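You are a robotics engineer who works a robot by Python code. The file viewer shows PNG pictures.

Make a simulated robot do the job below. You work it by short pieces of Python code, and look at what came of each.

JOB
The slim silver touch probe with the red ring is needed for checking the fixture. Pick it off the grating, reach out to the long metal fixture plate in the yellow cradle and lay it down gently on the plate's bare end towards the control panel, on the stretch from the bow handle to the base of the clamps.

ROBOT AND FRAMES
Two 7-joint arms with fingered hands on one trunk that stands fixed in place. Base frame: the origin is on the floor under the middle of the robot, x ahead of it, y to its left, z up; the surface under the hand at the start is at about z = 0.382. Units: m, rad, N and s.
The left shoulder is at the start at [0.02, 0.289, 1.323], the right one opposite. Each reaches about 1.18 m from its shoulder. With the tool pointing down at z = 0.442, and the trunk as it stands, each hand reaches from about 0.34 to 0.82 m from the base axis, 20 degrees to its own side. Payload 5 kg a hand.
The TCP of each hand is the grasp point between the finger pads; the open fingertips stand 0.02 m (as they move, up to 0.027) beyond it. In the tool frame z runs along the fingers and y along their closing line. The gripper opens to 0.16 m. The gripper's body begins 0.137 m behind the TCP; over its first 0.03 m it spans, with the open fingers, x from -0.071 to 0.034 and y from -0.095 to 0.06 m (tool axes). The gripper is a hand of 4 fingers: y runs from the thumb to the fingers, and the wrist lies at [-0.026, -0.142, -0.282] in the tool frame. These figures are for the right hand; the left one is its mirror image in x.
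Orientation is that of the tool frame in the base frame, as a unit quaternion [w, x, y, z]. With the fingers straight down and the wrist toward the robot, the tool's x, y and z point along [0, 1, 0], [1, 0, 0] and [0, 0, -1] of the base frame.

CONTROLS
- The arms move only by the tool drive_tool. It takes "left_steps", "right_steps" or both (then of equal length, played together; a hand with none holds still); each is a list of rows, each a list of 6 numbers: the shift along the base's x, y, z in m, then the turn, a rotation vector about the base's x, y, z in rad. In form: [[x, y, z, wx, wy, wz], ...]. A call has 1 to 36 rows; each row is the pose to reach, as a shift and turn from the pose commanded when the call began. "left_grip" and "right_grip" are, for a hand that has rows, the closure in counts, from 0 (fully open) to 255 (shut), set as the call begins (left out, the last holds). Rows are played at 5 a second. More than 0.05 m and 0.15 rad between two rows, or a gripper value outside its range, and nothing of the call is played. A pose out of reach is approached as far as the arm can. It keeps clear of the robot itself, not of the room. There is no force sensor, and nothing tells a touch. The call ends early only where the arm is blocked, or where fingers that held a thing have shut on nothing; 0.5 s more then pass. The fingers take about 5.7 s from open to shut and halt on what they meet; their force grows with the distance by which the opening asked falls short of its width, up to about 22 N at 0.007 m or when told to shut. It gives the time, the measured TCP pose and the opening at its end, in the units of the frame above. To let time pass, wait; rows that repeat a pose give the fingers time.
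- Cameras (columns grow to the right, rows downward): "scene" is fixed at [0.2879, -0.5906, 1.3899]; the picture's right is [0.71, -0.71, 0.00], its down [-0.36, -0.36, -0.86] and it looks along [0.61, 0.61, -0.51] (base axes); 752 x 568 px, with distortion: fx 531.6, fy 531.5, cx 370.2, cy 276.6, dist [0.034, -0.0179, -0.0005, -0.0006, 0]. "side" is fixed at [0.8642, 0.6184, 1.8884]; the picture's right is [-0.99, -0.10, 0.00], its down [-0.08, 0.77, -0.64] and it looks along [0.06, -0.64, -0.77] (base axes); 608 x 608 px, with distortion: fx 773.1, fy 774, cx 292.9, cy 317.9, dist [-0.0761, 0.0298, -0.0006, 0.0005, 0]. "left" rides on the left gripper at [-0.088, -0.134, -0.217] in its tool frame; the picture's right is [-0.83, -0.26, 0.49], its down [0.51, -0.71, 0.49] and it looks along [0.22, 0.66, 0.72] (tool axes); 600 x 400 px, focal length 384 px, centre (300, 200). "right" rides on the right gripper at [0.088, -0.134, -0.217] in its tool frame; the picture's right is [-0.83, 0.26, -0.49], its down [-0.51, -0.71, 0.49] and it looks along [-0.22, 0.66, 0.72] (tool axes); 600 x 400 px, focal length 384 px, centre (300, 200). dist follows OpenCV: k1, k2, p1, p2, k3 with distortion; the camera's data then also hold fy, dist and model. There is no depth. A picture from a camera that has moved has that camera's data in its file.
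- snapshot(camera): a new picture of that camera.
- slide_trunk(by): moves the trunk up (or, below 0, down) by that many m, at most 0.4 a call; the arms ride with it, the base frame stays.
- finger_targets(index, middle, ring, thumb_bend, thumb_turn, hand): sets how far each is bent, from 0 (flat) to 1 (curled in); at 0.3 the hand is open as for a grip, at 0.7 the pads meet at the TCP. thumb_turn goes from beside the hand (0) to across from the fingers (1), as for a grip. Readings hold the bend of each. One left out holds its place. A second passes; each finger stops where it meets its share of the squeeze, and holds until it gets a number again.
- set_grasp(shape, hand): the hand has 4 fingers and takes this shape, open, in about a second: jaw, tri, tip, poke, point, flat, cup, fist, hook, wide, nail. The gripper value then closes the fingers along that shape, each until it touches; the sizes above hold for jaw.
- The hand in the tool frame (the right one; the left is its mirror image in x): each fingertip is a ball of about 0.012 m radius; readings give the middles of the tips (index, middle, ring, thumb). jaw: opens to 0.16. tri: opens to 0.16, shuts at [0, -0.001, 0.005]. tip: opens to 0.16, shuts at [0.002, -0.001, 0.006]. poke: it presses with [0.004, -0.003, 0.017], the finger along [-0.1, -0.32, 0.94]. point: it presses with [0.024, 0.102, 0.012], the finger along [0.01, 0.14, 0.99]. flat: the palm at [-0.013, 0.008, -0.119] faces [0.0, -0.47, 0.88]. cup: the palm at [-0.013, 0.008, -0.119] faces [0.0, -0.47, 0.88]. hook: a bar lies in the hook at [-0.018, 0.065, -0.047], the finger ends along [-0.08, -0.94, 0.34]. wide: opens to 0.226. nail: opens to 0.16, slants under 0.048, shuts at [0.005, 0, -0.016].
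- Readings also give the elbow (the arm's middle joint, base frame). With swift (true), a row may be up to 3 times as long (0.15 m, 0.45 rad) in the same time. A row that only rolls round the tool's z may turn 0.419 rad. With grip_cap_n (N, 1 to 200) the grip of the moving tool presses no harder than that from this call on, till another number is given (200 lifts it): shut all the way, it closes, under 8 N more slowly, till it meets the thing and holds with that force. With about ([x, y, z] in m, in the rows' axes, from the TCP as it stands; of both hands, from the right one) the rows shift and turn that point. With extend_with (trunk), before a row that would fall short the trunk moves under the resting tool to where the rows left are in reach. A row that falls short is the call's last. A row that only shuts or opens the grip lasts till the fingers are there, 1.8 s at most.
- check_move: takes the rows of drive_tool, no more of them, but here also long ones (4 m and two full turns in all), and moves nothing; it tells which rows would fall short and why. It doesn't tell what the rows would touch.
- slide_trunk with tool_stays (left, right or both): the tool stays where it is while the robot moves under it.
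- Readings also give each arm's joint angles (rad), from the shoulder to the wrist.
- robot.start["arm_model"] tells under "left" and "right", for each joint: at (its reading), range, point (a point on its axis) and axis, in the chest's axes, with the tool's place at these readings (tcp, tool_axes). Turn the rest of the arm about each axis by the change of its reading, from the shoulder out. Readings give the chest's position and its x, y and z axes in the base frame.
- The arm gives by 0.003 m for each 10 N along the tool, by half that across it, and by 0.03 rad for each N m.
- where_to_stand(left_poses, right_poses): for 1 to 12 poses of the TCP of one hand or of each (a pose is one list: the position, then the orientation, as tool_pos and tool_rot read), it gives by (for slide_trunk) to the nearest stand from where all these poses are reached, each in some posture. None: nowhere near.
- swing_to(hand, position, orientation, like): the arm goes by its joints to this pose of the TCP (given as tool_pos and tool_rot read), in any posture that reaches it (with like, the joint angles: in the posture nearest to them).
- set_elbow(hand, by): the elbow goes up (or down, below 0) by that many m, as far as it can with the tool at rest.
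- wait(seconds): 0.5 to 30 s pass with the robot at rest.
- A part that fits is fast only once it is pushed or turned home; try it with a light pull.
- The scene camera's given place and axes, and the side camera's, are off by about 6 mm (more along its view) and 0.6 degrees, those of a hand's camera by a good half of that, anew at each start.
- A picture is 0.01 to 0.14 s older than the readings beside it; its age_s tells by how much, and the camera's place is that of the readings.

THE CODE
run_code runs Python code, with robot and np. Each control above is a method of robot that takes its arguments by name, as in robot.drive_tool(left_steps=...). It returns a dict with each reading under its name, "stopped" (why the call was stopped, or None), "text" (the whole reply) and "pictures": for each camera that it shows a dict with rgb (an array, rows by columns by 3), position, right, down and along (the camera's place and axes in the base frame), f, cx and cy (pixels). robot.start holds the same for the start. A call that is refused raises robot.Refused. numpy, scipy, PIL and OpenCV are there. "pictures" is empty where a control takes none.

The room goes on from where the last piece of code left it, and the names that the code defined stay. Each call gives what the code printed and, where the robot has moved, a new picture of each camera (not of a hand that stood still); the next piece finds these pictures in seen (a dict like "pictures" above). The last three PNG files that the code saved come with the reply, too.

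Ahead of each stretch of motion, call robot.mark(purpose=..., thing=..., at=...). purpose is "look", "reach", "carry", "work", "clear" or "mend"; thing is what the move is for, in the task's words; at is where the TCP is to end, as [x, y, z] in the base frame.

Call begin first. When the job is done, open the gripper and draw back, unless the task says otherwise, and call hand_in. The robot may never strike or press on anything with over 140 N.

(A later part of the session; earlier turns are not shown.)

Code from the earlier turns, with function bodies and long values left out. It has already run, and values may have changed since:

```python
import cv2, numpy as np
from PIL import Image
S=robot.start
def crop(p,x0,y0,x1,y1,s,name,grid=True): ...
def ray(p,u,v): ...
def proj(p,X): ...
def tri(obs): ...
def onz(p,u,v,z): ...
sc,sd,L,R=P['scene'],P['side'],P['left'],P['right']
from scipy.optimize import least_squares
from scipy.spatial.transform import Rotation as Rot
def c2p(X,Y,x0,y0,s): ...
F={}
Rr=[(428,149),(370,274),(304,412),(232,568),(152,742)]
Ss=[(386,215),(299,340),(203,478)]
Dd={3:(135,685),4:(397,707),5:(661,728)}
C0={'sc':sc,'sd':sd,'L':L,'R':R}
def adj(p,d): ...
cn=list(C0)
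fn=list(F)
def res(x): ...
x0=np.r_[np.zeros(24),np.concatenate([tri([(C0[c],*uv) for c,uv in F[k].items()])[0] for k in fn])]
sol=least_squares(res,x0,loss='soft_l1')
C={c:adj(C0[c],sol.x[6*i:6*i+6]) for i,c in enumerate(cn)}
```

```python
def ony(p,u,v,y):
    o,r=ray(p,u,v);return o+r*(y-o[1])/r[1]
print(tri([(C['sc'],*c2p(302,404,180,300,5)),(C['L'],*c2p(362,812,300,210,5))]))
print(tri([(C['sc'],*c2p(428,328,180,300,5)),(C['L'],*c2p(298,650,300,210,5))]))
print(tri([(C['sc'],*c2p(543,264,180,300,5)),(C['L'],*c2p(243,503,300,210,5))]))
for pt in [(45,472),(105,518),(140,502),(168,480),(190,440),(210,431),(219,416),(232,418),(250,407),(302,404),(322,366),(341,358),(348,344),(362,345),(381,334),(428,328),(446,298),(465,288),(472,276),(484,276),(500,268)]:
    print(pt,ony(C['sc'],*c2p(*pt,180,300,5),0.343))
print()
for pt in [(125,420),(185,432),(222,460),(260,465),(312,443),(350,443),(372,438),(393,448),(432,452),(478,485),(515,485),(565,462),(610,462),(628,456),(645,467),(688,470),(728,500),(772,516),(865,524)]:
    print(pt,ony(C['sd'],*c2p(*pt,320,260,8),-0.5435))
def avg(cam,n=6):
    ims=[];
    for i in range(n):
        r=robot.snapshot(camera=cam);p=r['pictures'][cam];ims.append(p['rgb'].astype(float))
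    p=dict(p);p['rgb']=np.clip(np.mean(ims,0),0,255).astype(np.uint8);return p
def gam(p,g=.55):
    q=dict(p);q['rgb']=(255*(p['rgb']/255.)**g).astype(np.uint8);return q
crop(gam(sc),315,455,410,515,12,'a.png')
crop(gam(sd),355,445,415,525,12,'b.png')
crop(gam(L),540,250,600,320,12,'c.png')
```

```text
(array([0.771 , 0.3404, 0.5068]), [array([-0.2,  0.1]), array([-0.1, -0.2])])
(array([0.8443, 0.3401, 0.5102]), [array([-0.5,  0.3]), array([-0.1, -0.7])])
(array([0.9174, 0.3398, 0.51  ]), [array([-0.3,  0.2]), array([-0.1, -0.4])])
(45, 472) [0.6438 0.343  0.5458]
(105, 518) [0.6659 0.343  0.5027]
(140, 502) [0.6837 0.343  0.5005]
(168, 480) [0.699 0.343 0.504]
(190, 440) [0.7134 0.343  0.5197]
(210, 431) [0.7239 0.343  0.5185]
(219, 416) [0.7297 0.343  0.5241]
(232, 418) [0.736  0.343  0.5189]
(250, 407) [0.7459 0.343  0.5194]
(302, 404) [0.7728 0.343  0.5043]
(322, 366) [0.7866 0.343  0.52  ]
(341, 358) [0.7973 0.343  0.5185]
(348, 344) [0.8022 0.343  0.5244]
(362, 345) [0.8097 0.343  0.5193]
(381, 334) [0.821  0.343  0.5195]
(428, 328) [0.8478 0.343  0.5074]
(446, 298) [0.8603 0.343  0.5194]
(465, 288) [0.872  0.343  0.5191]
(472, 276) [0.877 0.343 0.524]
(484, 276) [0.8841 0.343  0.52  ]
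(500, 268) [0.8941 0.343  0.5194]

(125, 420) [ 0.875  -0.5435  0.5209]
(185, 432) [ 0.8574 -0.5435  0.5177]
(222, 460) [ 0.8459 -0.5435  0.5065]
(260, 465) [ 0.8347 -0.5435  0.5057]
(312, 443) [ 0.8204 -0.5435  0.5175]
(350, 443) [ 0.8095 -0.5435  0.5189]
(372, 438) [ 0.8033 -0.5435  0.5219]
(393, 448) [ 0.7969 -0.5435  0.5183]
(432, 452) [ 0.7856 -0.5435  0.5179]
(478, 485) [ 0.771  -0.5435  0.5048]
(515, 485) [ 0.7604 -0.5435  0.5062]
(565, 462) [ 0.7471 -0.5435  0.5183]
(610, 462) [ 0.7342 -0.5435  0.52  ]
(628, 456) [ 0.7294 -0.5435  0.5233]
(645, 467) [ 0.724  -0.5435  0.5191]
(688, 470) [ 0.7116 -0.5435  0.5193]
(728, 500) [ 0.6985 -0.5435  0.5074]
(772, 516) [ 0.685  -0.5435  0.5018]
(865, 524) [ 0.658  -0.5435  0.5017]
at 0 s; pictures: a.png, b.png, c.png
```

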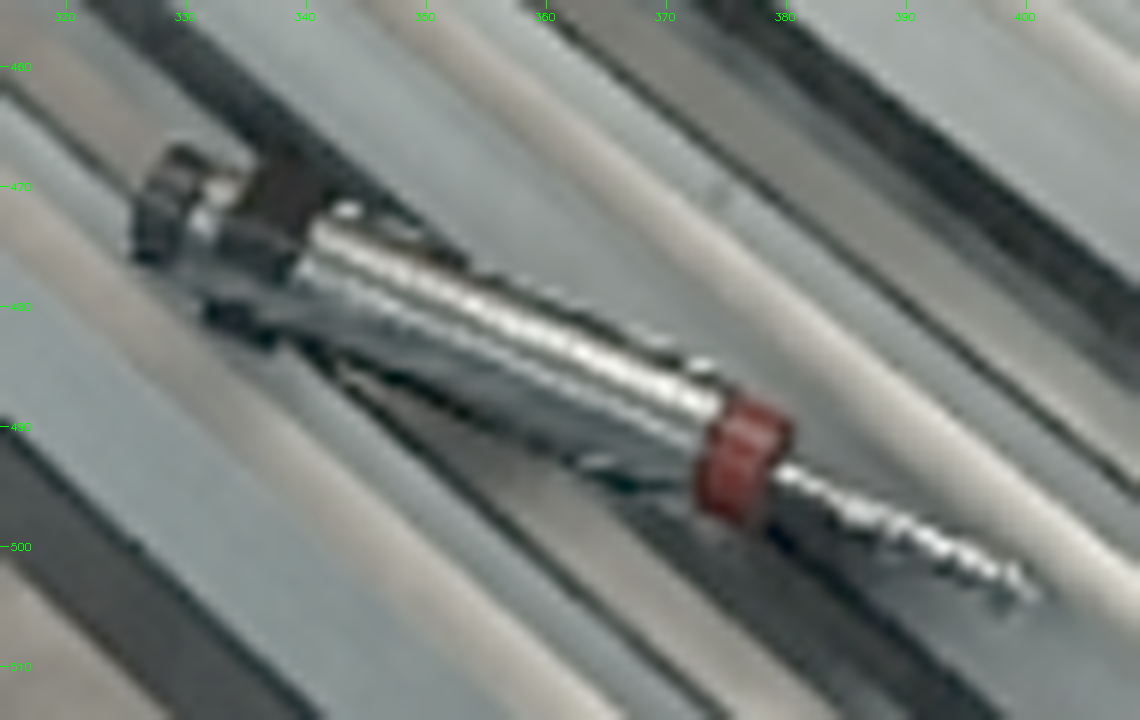

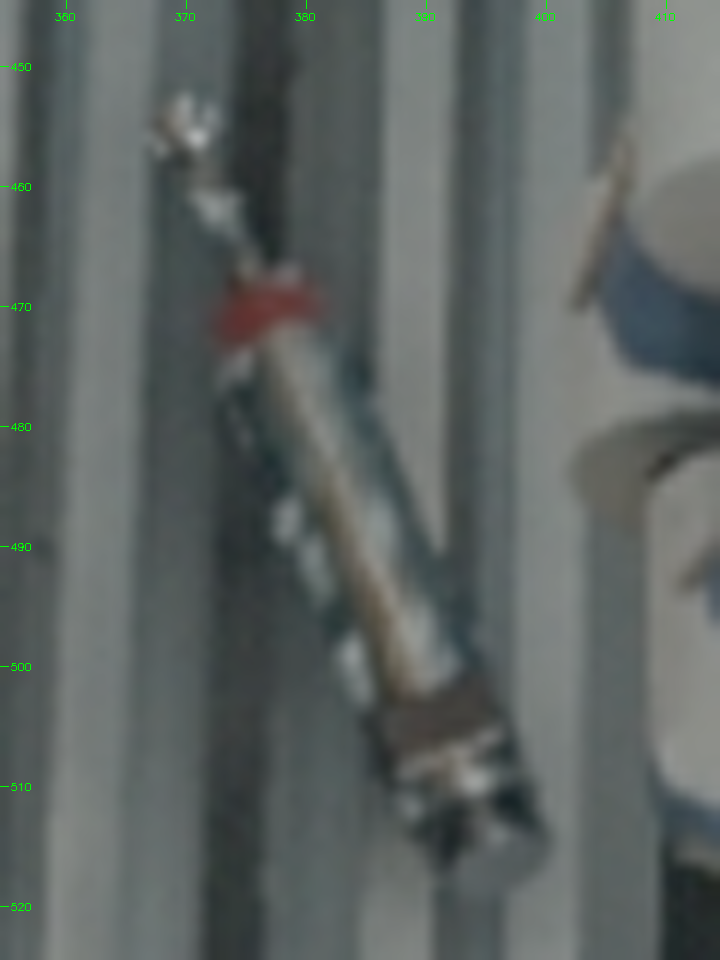

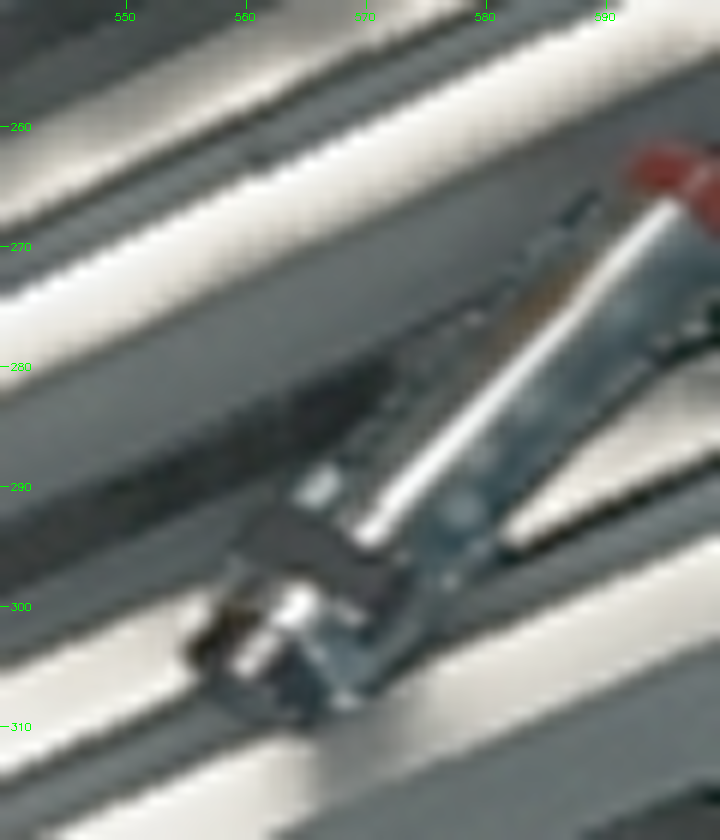

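```python
print('handle foot near',tri([(C['sc'],*c2p(370,300,270,130,4)),(C['sd'],*c2p(629,652,20,260,3)),(C['L'],*c2p(270,368,240,0,3))]))
print('handle foot far',tri([(C['sc'],*c2p(562,226,270,130,4)),(C['sd'],*c2p(305,618,20,260,3))]))
print('cradle low corner',tri([(C['sc'],*c2p(22,428,270,130,4)),(C['L'],*c2p(175,752,240,0,3))]))
for uv in [(137,321),(43,497),(120,260),(337,260),(320,460),(268,527)]: print(uv,onz(C['sd'],*uv,0.962))
print('post top',tri([(C['sc'],271,93),(C['sd'],316,473)]),tri([(C['sc'],290,89),(C['sd'],274.5,470)]))
butt=np.array([0.7264,-0.0387,0.5406]);tip=np.array([0.7801,-0.1736,0.5216])
ax=(tip-butt)/np.linalg.norm(tip-butt);print(ax,np.degrees(np.arctan2(ax[0],-ax[1])),np.degrees(np.arcsin(ax[2])))
def q2R(q):return Rot.from_quat([q[1],q[2],q[3],q[0]])
def R2q(R):
    q=R.as_quat();return [q[3],q[0],q[1],q[2]]
Rdown=Rot.from_matrix(np.array([[0,1,0],[1,0,0],[0,0,-1]]).T)
def ori(yaw,fwd=0,roll=0):
    # yaw about z; roll lifts tool x; fwd swings the fingers away from the robot
    return Rot.from_euler('z',yaw,degrees=True)*Rot.from_euler('x',roll,degrees=True)*Rot.from_euler('y',-fwd,degrees=True)*Rdown
Rg=ori(21.7,0,7.4);print(Rg.as_matrix())
p0=np.array(S['right_tool_pos']);R0=q2R(S['right_tool_rot'])
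def row(p,R,pa=p0,Ra=R0):return list(map(float,np.r_[np.array(p)-pa,(R*Ra.inv()).as_rotvec()]))
g=butt+ax*0.047+[0,0,0.01]
for x,f in[(0.95,0),(0.97,0),(0.99,0),(0.99,5),(1.01,5),(1.02,10)]:
    r=robot.check_move(right_steps=[row([.70,-.12,.8],Rg),row(g,Rg),row([.72,-.07,1.05],ori(15)),row([x,0.03,1.04],ori(15,f)),row([x,0.03,.985],ori(15,f))])
    print(x,f,r['text'])
```

```text
handle foot near (array([0.9935, 0.1337, 0.9624]), [array([-0.3,  0.1]), array([-0.7, -0.9]), array([-0.1,  0.6])])
handle foot far (array([1.1415, 0.1334, 0.9616]), [array([-0.3,  0.2]), array([-0.3, -0.4])])
cradle low corner (array([0.8726, 0.2767, 0.8832]), [array([-0.2,  0.2]), array([-0.1, -0.4])])
(137, 321) [ 1.1774 -0.1173  0.962 ]
(43, 497) [1.233  0.1921 0.962 ]
(120, 260) [ 1.2364 -0.2438  0.962 ]
(337, 260) [ 0.8755 -0.2827  0.962 ]
(320, 460) [0.8735 0.0963 0.962 ]
(268, 527) [0.932  0.2006 0.962 ]
post top (array([0.8728, 0.2374, 1.1835]), [array([ 0.6, -0.2]), array([0.9, 0.8])]) (array([0.9158, 0.2385, 1.1841]), [array([ 0.3, -0.1]), array([0.5, 0.4])])
[ 0.3667 -0.9212 -0.1298] 21.70614865410375 -7.455258225707347
[[-0.3667  0.9291 -0.0476]
 [ 0.9214  0.3697  0.1197]
 [ 0.1288  0.     -0.9917]]
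0.95 0 every row is in reach
right fingertips at the last pose, as now bent (base frame): [[1.035, 0.067, 0.981], [1.043, 0.038, 0.981], [1.052, 0.01, 0.987], [0.86, 0.008, 0.983]]
0.97 0 every row is in reach
right fingertips at the last pose, as now bent (base frame): [[1.055, 0.067, 0.981], [1.063, 0.038, 0.981], [1.072, 0.01, 0.987], [0.88, 0.008, 0.983]]
0.99 0 right hand would fall short: row 4, 5 (row 4: the arm is stretched; short by 0.017 m and 0.0 rad; no clear posture reaches the last pose from here; it does with the tool turned by [0.14, -0.506, 0.0] rad about the base axes; with extend_with the robot looks for a place from which the rows are in reach)
right fingertips at the last pose, as now bent (base frame): [[1.075, 0.067, 0.981], [1.083, 0.038, 0.981], [1.092, 0.01, 0.987], [0.9, 0.008, 0.983]]
0.99 5 every row is in reach
right fingertips at the last pose, as now bent (base frame): [[1.075, 0.067, 0.989], [1.083, 0.038, 0.989], [1.091, 0.01, 0.995], [0.9, 0.008, 0.975]]
1.01 5 right hand would fall short: row 4, 5 (row 4: the arm is stretched; short by 0.011 m and 0.0 rad; no clear posture reaches the last pose from here; it does with the tool turned by [0.14, -0.506, 0.0] rad about the base axes; with extend_with the robot looks for a place from which the rows are in reach)
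right fingertips at the last pose, as now bent (base frame): [[1.095, 0.067, 0.989], [1.103, 0.038, 0.989], [1.111, 0.01, 0.995], [0.92, 0.008, 0.975]]
1.02 10 every row is in reach
right fingertips at the last pose, as now bent (base frame): [[1.104, 0.066, 0.997], [1.113, 0.038, 0.997], [1.12, 0.01, 1.003], [0.932, 0.009, 0.967]]
at 0 s; pictures: scene, side
```

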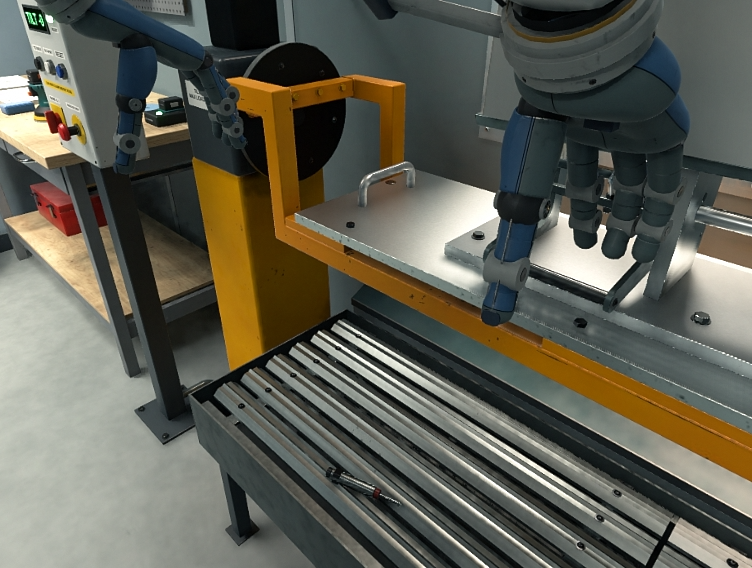

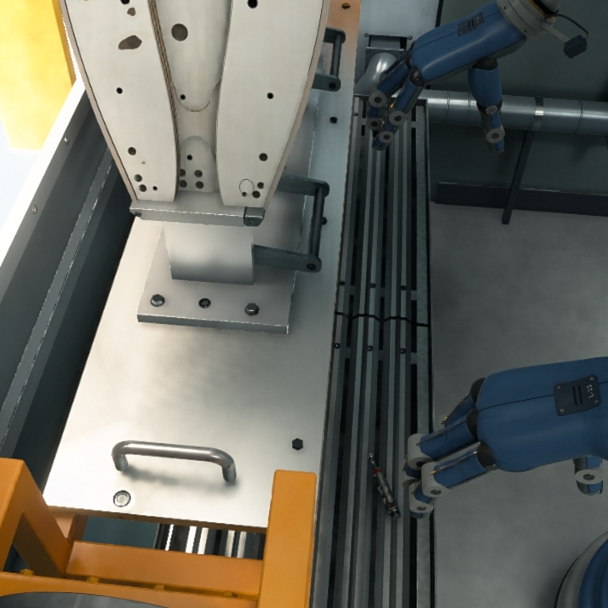

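```python
from scipy.spatial.transform import Slerp
from math import comb
cmd={'p':p0.copy(),'R':R0}
def bez(ctrl,n):
    ctrl=np.array(ctrl,float);k=len(ctrl)-1
    t=np.linspace(0,1,400)[:,None]
    c=sum(comb(k,i)*t**i*(1-t)**(k-i)*ctrl[i] for i in range(k+1))
    s=np.r_[0,np.cumsum(np.linalg.norm(np.diff(c,axis=0),axis=1))];s/=s[-1]
    u=(1-np.cos(np.pi*np.arange(1,n+1)/n))/2
    return np.stack([np.interp(u,s,c[:,j]) for j in range(3)],1),u
def plan(ctrl,R1,n):
    pts,u=bez([cmd['p']]+list(ctrl),n)
    Rs=Slerp([0,1],Rot.concatenate([cmd['R'],R1]))(np.clip(u,0,1))
    return pts,Rs,[row(p,Rs[i],cmd['p'],cmd['R']) for i,p in enumerate(pts)]
def go(ctrl,R1,n,**kw):
    pts,Rs,rows=plan(ctrl,R1,n)
    r=robot.drive_tool(right_steps=rows,**kw)
    cmd['p']=pts[-1].copy();cmd['R']=R1
    show(r);return r
def show(r):
    print('stopped',r['stopped'],'t',r['time'])
    for k in r:
        if k.startswith('right') or k.startswith('chest p'):print(k,r[k])
g=butt+ax*0.048
pre=g-Rg.as_matrix()[:,2]*0.065
print(g,pre)
ctrl=[[0.69,-0.22,1.02],[0.70,-0.11,0.85],pre]
pts,Rs,rows=plan(ctrl,Rg,23)
print(pts,np.linalg.norm(np.diff(pts,axis=0),axis=1).max())
ck=robot.check_move(right_steps=rows)['text'];print(ck)
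if 'every row is in reach' in ck:
    robot.mark(purpose='reach',thing='touch probe',at=[float(v) for v in g+[0,0,.008]])
    r=robot.set_grasp(shape='tri',hand='right');show(r)
    r=go(ctrl,Rg,23,right_grip=170)
```

```text
[ 0.744  -0.0829  0.5344] [ 0.7471 -0.0907  0.5988]
[[ 0.7256 -0.3988  1.1326]
 [ 0.7241 -0.3913  1.1278]
 [ 0.7218 -0.3791  1.1197]
 [ 0.7189 -0.3626  1.1082]
 [ 0.7156 -0.3423  1.0931]
 [ 0.7122 -0.3189  1.0742]
 [ 0.709  -0.2934  1.0515]
 [ 0.7065 -0.2666  1.025 ]
 [ 0.7048 -0.2396  0.9947]
 [ 0.7043 -0.2135  0.961 ]
 [ 0.7051 -0.1893  0.9245]
 [ 0.7072 -0.1675  0.886 ]
 [ 0.7104 -0.1488  0.8465]
 [ 0.7146 -0.1332  0.8071]
 [ 0.7194 -0.1208  0.7687]
 [ 0.7245 -0.1112  0.7325]
 [ 0.7296 -0.104   0.6993]
 [ 0.7344 -0.0989  0.67  ]
 [ 0.7387 -0.0954  0.645 ]
 [ 0.7422 -0.0931  0.6251]
 [ 0.7449 -0.0917  0.6106]
 [ 0.7465 -0.0909  0.6018]
 [ 0.7471 -0.0907  0.5988]] 0.04424784529569416
every row is in reach
right fingertips at the last pose, as now bent (base frame): [[0.827, -0.044, 0.597], [0.839, -0.071, 0.592], [0.851, -0.098, 0.594], [0.66, -0.122, 0.597]]
stopped None t 0.9
right_tool_pos [0.7259, -0.4011, 1.1344]
right_tool_rot [-0.002, 0.708, 0.706, 0.0]
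right_gripper_width 0.1577
right_shape tri
right_bend [0.31, 0.3, 0.94, 0.3, 0.97]
right_fingertips [[0.0152, 0.091, 0.0049], [-0.0162, 0.0918, 0.0055], [-0.0455, -0.0114, -0.0845], [-0.0005, -0.0923, 0.0028]]
right_joint angles [2.644, 0.265, -0.087, 1.831, -0.185, -0.148, -0.094]
right_elbow [0.2546, -0.4074, 1.6828]
chest position [0.0096, -0.0021, 1.3222]
stopped None t 6.9
right_tool_pos [0.7488, -0.088, 0.6006]
right_tool_rot [-0.053, 0.562, 0.825, 0.037]
right_gripper_width 0.0528
right_shape tri
right_bend [0.57, 0.57, 0.95, 0.57, 1.0]
right_fingertips [[0.0149, 0.0381, 0.0059], [-0.0152, 0.0389, 0.0062], [-0.0452, -0.0113, -0.0877], [-0.0005, -0.0401, 0.0052]]
right_joint angles [1.466, 0.063, 0.339, 1.155, -0.408, 0.236, -0.099]
right_elbow [0.4631, -0.3058, 1.245]
right joints allow a turn about the tool's z of [0.524, -0.175]
chest position [0.0096, 0.0002, 1.3215]
at 7 s; pictures: scene, right, side
```

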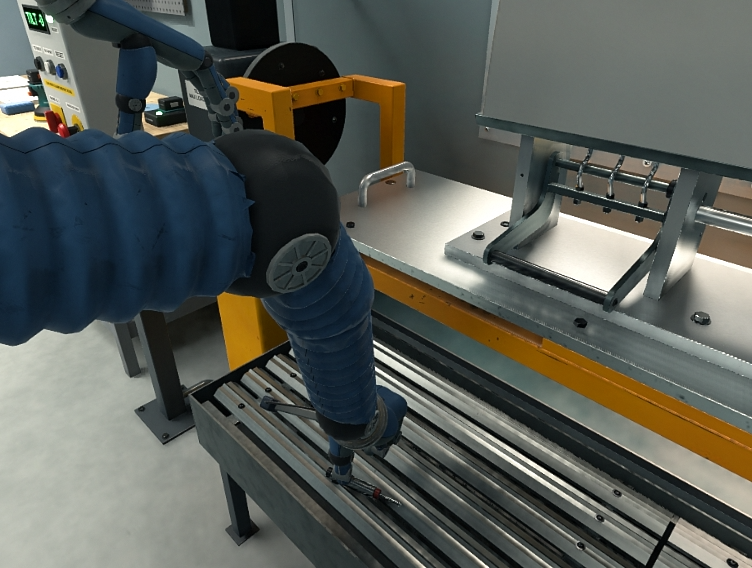

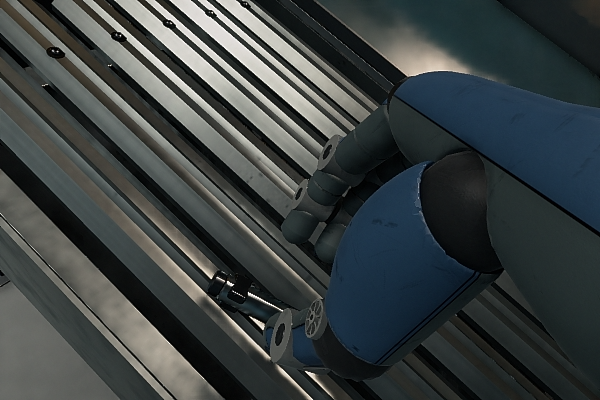

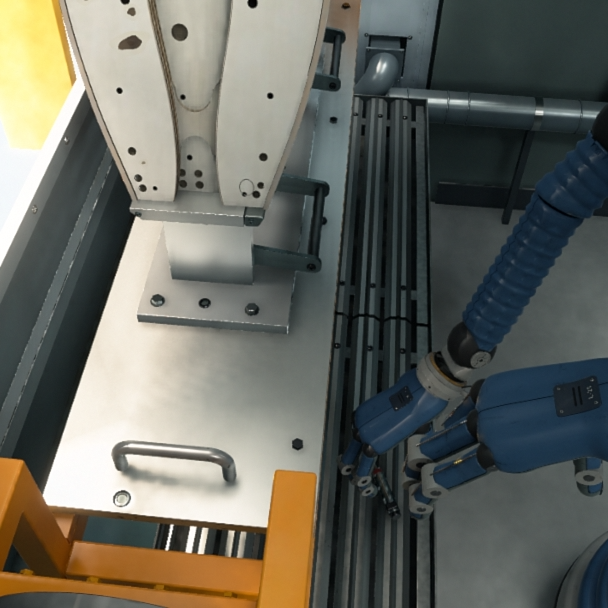

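```python
P1=dict(seen);r1=r
R1=P1['right'];print({a:b for a,b in R1.items() if a!='rgb'})
def overlay(p,pts,x0,y0,x1,y1,s,name,lines=(),g=.6):
    crop(gam(p,g),x0,y0,x1,y1,s,name)
    im=np.array(Image.open(name))
    def px(X):
        uv=proj(p,X);return ((uv-[x0,y0]+.5)*s).round().astype(np.int32)
    for X in pts: cv2.circle(im,tuple(int(v) for v in px(X)[0]),3,(255,0,255),-1)
    for l in lines: cv2.polylines(im,[px(np.array(l))],False,(0,255,255),1)
    Image.fromarray(im).save(name)
def circ(c,a,rad):
    u=np.cross(a,[0,0,1.]);u/=np.linalg.norm(u);v=np.cross(a,u)
    t=np.linspace(0,2*np.pi,40)[:,None];return c+rad*(np.cos(t)*u+np.sin(t)*v)
X={k:tri([(C[c],*uv) for c,uv in o.items()])[0] for k,o in F.items()}
overlay(R1,[butt,g],195,255,305,345,10,'a.png',lines=[circ(butt,ax,.01),circ(butt+.048*ax,ax,.013)])
overlay(R1,[X[f'gA{i}'] for i in range(6)],20,0,280,100,5,'b.png')
crop(gam(R1,.5),195,255,305,345,10,'c.png')
```

```text
{'position': array([ 0.6015, -0.0814,  0.8256]), 'right': array([ 0.5646, -0.7346,  0.3763]), 'down': array([-0.4987, -0.6669, -0.5537]), 'along': array([ 0.6577,  0.1249, -0.7428]), 'f': 384.0, 'cx': 300.0, 'cy': 200.0, 'age_s': 0.039}
at 7 s; pictures: a.png, b.png, c.png
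```

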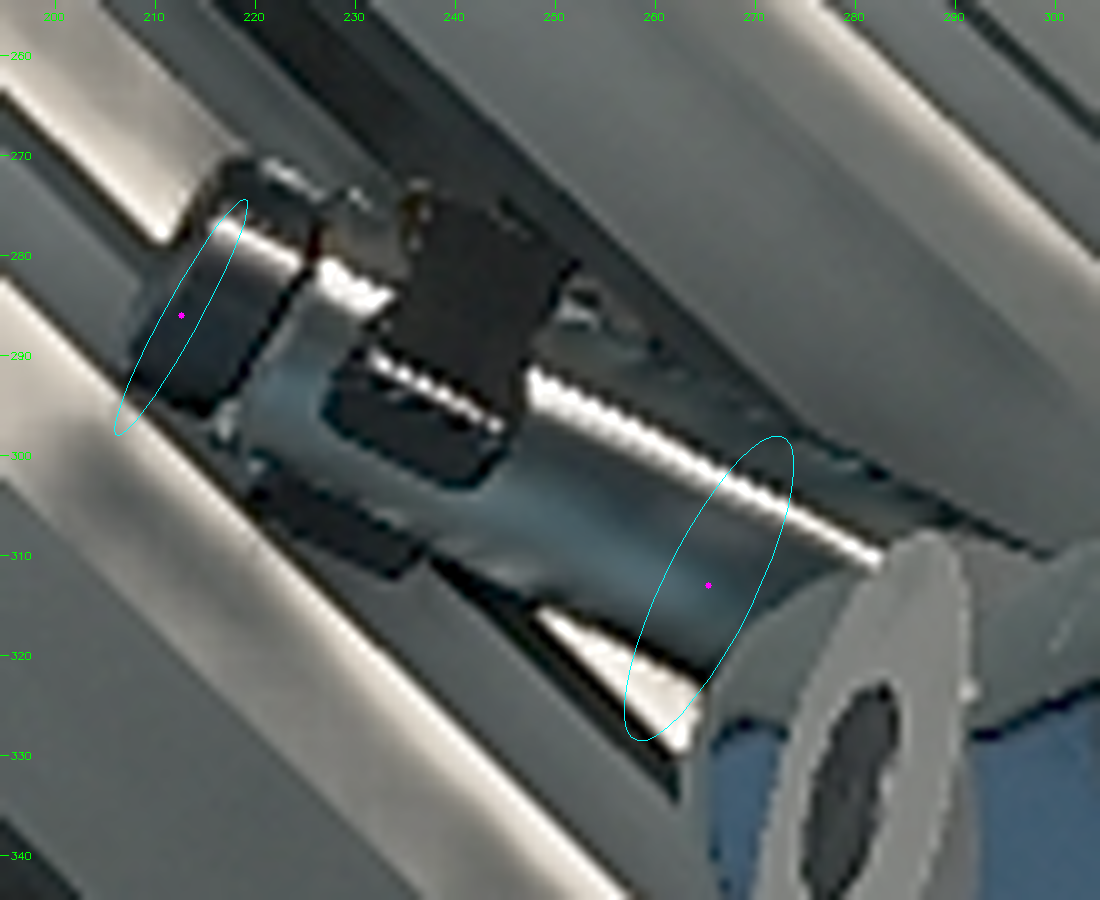

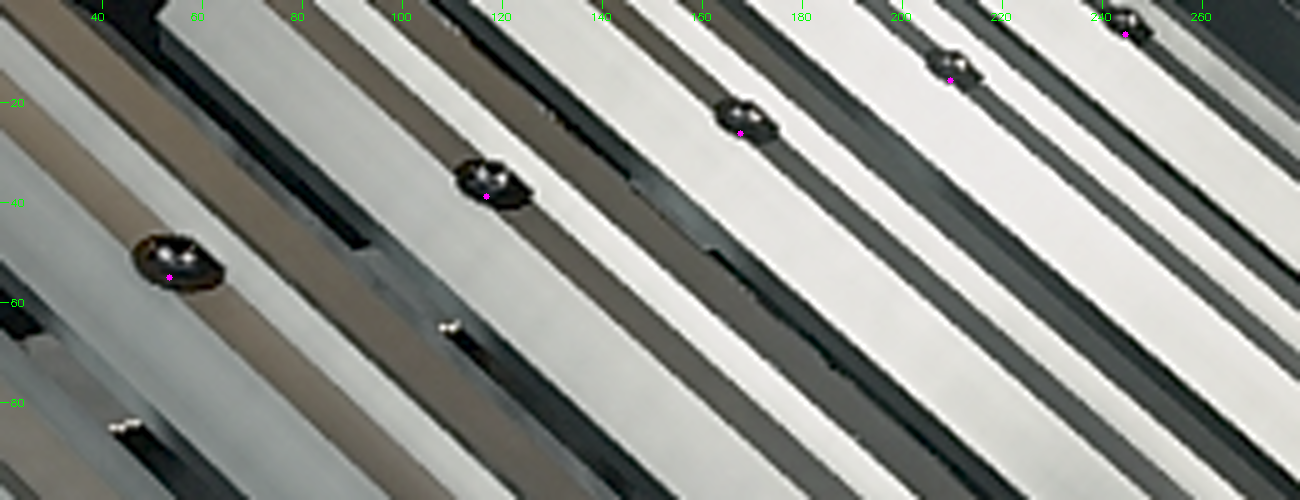

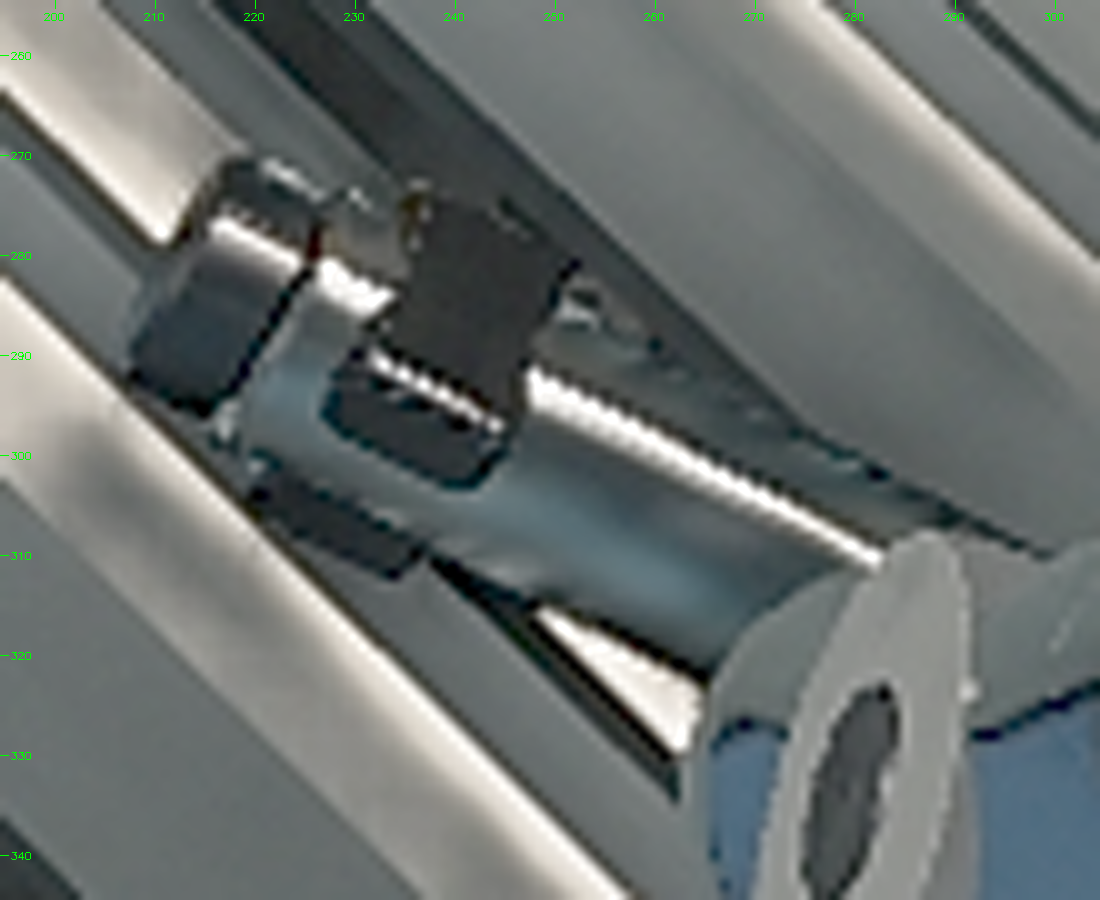

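```python
def tips(r):
    return np.array(r['right_tool_pos'])+q2R(r['right_tool_rot']).apply(np.array(r['right_fingertips']))
def ball(p,c,rad=.012):
    a=c-p['position'];a/=np.linalg.norm(a);return circ(c,a,rad)
T=tips(r1)
overlay(R1,T[[0,1,3]],250,180,370,380,5,'a.png',lines=[ball(R1,t) for t in T[[0,1,3]]])
def fixed(name,p):
    q=dict(C[name]);q['rgb']=p['rgb'];return q
sd1=fixed('sd',P1['side']);sc1=fixed('sc',P1['scene'])
overlay(sd1,T[[0,1,3]],325,430,425,530,9,'b.png',lines=[ball(sd1,t) for t in T[[0,1,3]]])
overlay(sc1,T[[0,1,3]],310,420,420,520,9,'c.png',lines=[ball(sc1,t) for t in T[[0,1,3]]])
print((q2R(r1['right_tool_rot'])*Rg.inv()).as_rotvec())
for rr,pp in((S,R),(r1,R1)):
    Rt=q2R(rr['right_tool_rot']);print(Rt.inv().apply(pp['position']-rr['right_tool_pos']),Rt.inv().apply(pp['along']))
```

```text
[ 0.0007 -0.0013 -0.004 ]
[ 0.089  -0.1336 -0.2156] [-0.2182  0.6564  0.722 ]
[ 0.0886 -0.1343 -0.2156] [-0.2193  0.6567  0.7215]
at 7 s; pictures: a.png, b.png, c.png
```

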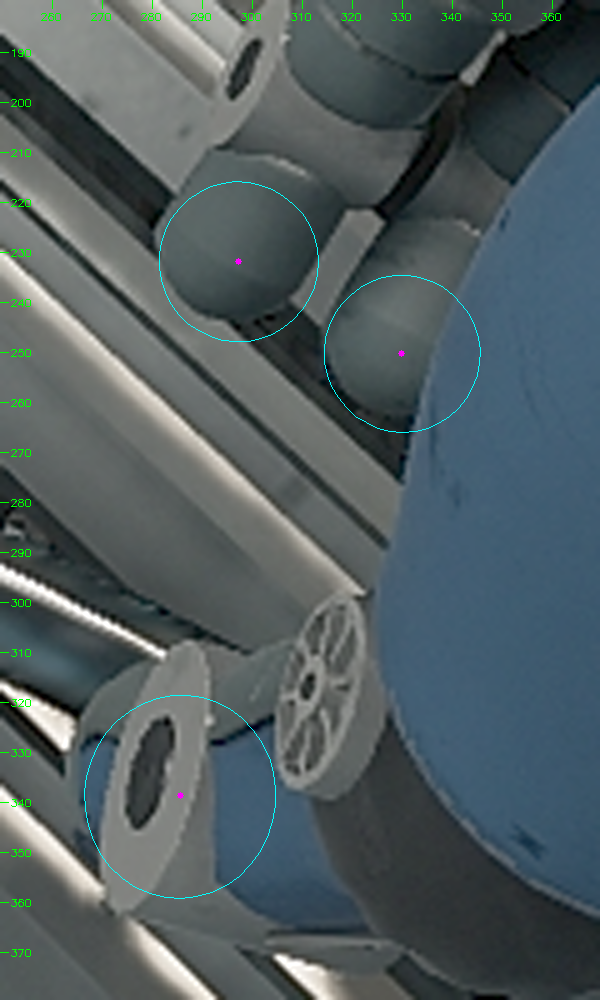

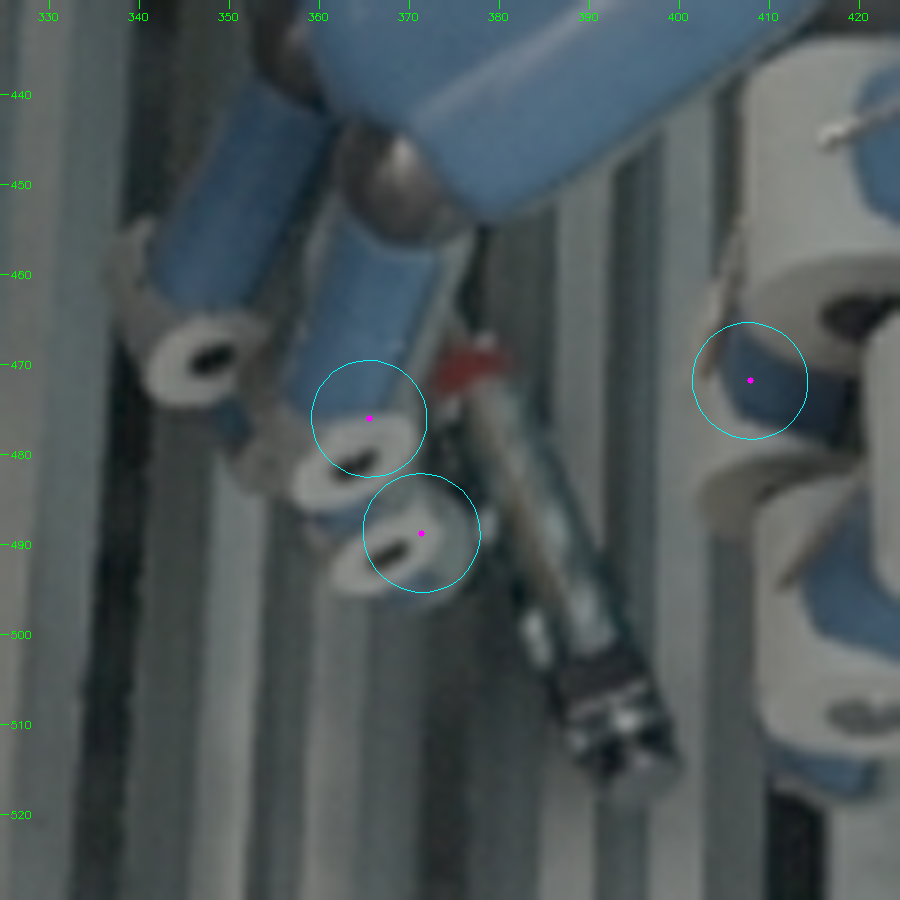

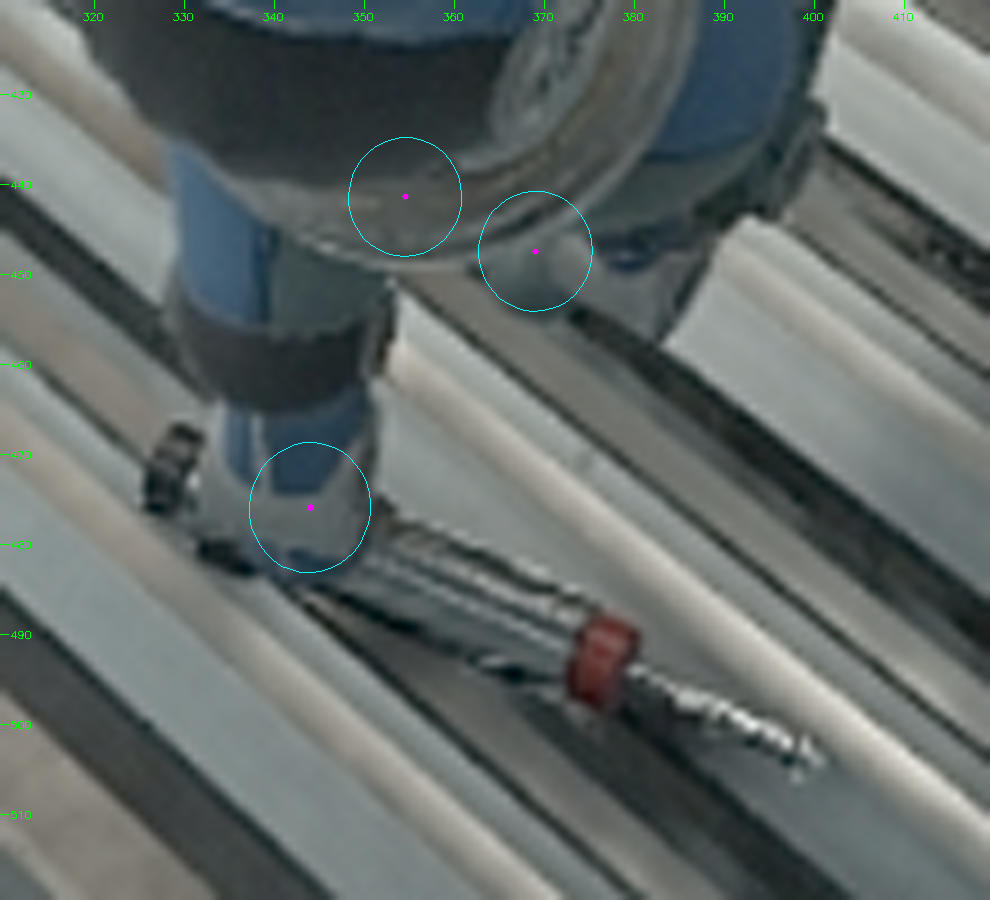

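```python
for i,uv in zip([5,4,3,2,1],[(178,261),(493,183),(746,119),(954,68),(1128,25)]): F[f'gA{i}']['R1']=c2p(*uv,20,0,5)
F['butt']['R1']=c2p(180,268,195,255,10)
# collar top face centre
F['col']={'R1':c2p(470,300,195,255,10),'sc':c2p(283,198,315,455,12),'sd':c2p(438,718,355,445,12),'L':c2p(322,553,540,250,12)}
T0=tips(S)
known=[('R1',T[0],c2p(234,241,250,180,5),1.),('R1',T[1],c2p(405,340,250,180,5),1.5),('sd',T[0],c2p(420,544,325,430,9),.8),('sc',T[3],c2p(311,517,310,420,9),.8),('sc',T[1],c2p(535,261,310,420,9),.8),
       ('sc',T0[0],c2p(422,428,480,130,4),1.5),('sc',T0[1],c2p(537,465,480,130,4),1.5),('sc',T0[2],c2p(660,478,480,130,4),1.5)]
fn=list(F)
def handcam(p,r,m,e=np.zeros(6)):
    Rt=q2R(r['right_tool_rot']);return adj(p,np.r_[Rt.apply(m[:3]),Rt.apply(m[3:])]+e)
def cams_of(x):
    return {'sc':adj(sc,x[0:6]),'sd':adj(sd,x[6:12]),'L':adj(L,x[12:18]),'R':handcam(R,S,x[18:24],x[24:30]),'R1':handcam(R1,r1,x[18:24])}
def res(x):
    cams=cams_of(x);r=[]
    for j,k in enumerate(fn):
        for c,uv in F[k].items(): r+=list((proj(cams[c],x[30+3*j:33+3*j])[0]-uv)/0.5)
    for c,Xk,uv,s in known:r+=list((proj(cams[c],Xk)[0]-uv)/s)
    for i,s in enumerate([1,1,.55,.55,.2]):
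        r+=list(x[6*i:6*i+3]/(.004*s))+list(x[6*i+3:6*i+6]/(.006*s))
    return np.array(r)
c0=cams_of(np.zeros(30))
x0=np.r_[np.zeros(30),np.concatenate([tri([(c0[c],*uv) for c,uv in F[k].items()])[0] for k in fn])]
sol=least_squares(res,x0,loss='soft_l1')
print(sol.x[:30].reshape(5,6),sol.cost);C=cams_of(sol.x);mount=sol.x[18:24]
X={}
for k,o in F.items():
    t=tri([(C[c],*uv) for c,uv in o.items()]);X[k]=t[0];print(k,t)
for c,Xk,uv,s in known:print(c,proj(C[c],Xk)[0]-uv)
butt,tip=X['butt'],X['tip'];ax=(tip-butt)/np.linalg.norm(tip-butt);print(ax)
ls=[circ(butt,ax,.01)]+[circ(butt+s*ax,ax,.0125) for s in(.008,.03,.05,.098)]+[circ(butt+.107*ax,ax,.0105)]
overlay(C['R1'],[butt],195,255,305,345,10,'a.png',lines=ls)
overlay(C['sc'],[butt,tip],315,455,410,515,12,'b.png',lines=ls)
overlay(C['sd'],[butt,tip],355,445,415,525,12,'c.png',lines=ls)
```

```text
[[-0.0033  0.0052 -0.0095  0.0094 -0.0011 -0.0179]
 [-0.003  -0.0048  0.0049 -0.0026  0.0037 -0.0054]
 [ 0.0018  0.0003  0.     -0.0052 -0.0022 -0.0228]
 [-0.02    0.0016 -0.0005  0.0397 -0.0003 -0.1126]
 [ 0.0005  0.0006  0.0003  0.014  -0.0359 -0.0885]] 379.77566031198137
ring (array([ 0.7596, -0.138 ,  0.5416]), [array([0.6, 0.3]), array([1.2, 0.4]), array([ 0.5, -1.2])])
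tip (array([ 0.7757, -0.177 ,  0.5318]), [array([-0.3,  0.2]), array([-0. , -0.1]), array([ 0.2, -0.2])])
butt (array([ 0.7233, -0.0435,  0.5496]), [array([0. , 1.3]), array([ 0.4, -0.3]), array([0.2, 0.8]), array([ 2.5, -4.4])])
bolt1 (array([0.9042, 0.0689, 0.9715]), [array([-0.5,  0.4]), array([-0.3, -0.2]), array([-0.1, -0.6])])
cbt (array([ 0.9355, -0.1247,  0.9863]), [array([0.2, 0. ]), array([-0.1, -0.3]), array([-0.4, -0.1]), array([-0.6,  0.4])])
cbb (array([ 0.9358, -0.1249,  0.9676]), [array([0.1, 0.1]), array([0., 0.]), array([0.3, 0.5]), array([ 0.1, -0.8])])
bolt2 (array([ 0.9058, -0.378 ,  0.968 ]), [array([ 1.9, -0.9]), array([-1.9,  0.7])])
hex (array([ 0.9941, -0.1491,  0.9937]), [array([-0.3, -0.1]), array([0.1, 0.2]), array([0.6, 0. ])])
hole (array([1.1268, 0.1701, 0.968 ]), [array([-0.3,  0.6]), array([-0.5, -1.7]), array([-0.7,  0.6])])
pc (array([0.8749, 0.1943, 0.966 ]), [array([ 0., -0.]), array([-0.,  0.])])
wash (array([ 1.0674, -0.154 ,  0.99  ]), [array([0.6, 0.8]), array([ 1. , -0.5])])
gA0 (array([1.0808, 0.2348, 0.5399]), [array([ 0., -0.]), array([-0. ,  0.1])])
gA1 (array([1.0052, 0.2384, 0.5415]), [array([-1.5, -0.8]), array([-0.2,  1.4]), array([4.9, 2.5])])
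gA2 (array([0.936 , 0.2379, 0.5404]), [array([ 0. , -0.9]), array([ 0.2, -0.2]), array([-0.8,  1.4])])
gA3 (array([0.8669, 0.2373, 0.5391]), [array([ 1.6, -0.9]), array([ 0.1, -1.9]), array([-7.4,  0.3])])
gA4 (array([0.7996, 0.2397, 0.534 ]), [array([ 3.4, -0.8]), array([-0.6, -3.5]), array([-15.1,  -0.4])])
gA5 (array([0.7314, 0.2433, 0.5275]), [array([ 4.9, -0.3]), array([-2.1, -5. ]), array([-23.7,  -0.8])])
gB0 (array([ 1.1045, -0.4461,  0.4978]), [array([ 0.6, -0.2]), array([-0.9,  0.2])])
gB1 (array([ 1.0248, -0.4465,  0.5035]), [array([ 0.2, -0.1]), array([-0.3,  0. ])])
gB2 (array([ 0.9474, -0.4465,  0.5068]), [array([-0.2,  0.1]), array([ 0.2, -0.1])])
gB3 (array([ 0.8604, -0.4438,  0.54  ]), [array([-0.6,  0.5]), array([-0.5, -0.4])])
gB4 (array([ 0.7886, -0.446 ,  0.5371]), [array([-1.1,  1. ]), array([-0.9, -0.6])])
gC0 (array([ 1.1115, -0.6435,  0.4883]), [array([-0., -0.]), array([0., 0.])])
col (array([ 0.7338, -0.0607,  0.5569]), [array([ 0.9, -1.6]), array([-0.1,  0.6]), array([ 0.2, -0.2]), array([-0.2,  0.1])])
R1 [ 4.046  -0.0396]
R1 [1.9312 2.4319]
sd [-2.0238  2.9905]
sc [-0.0795  0.6655]
sc [-0.3423  0.3072]
sc [-0.1904 -0.3492]
sc [-0.6134 -0.7372]
sc [-1.8589 -0.213 ]
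[ 0.3627 -0.9237 -0.123 ]
at 7 s; pictures: a.png, b.png, c.png
```

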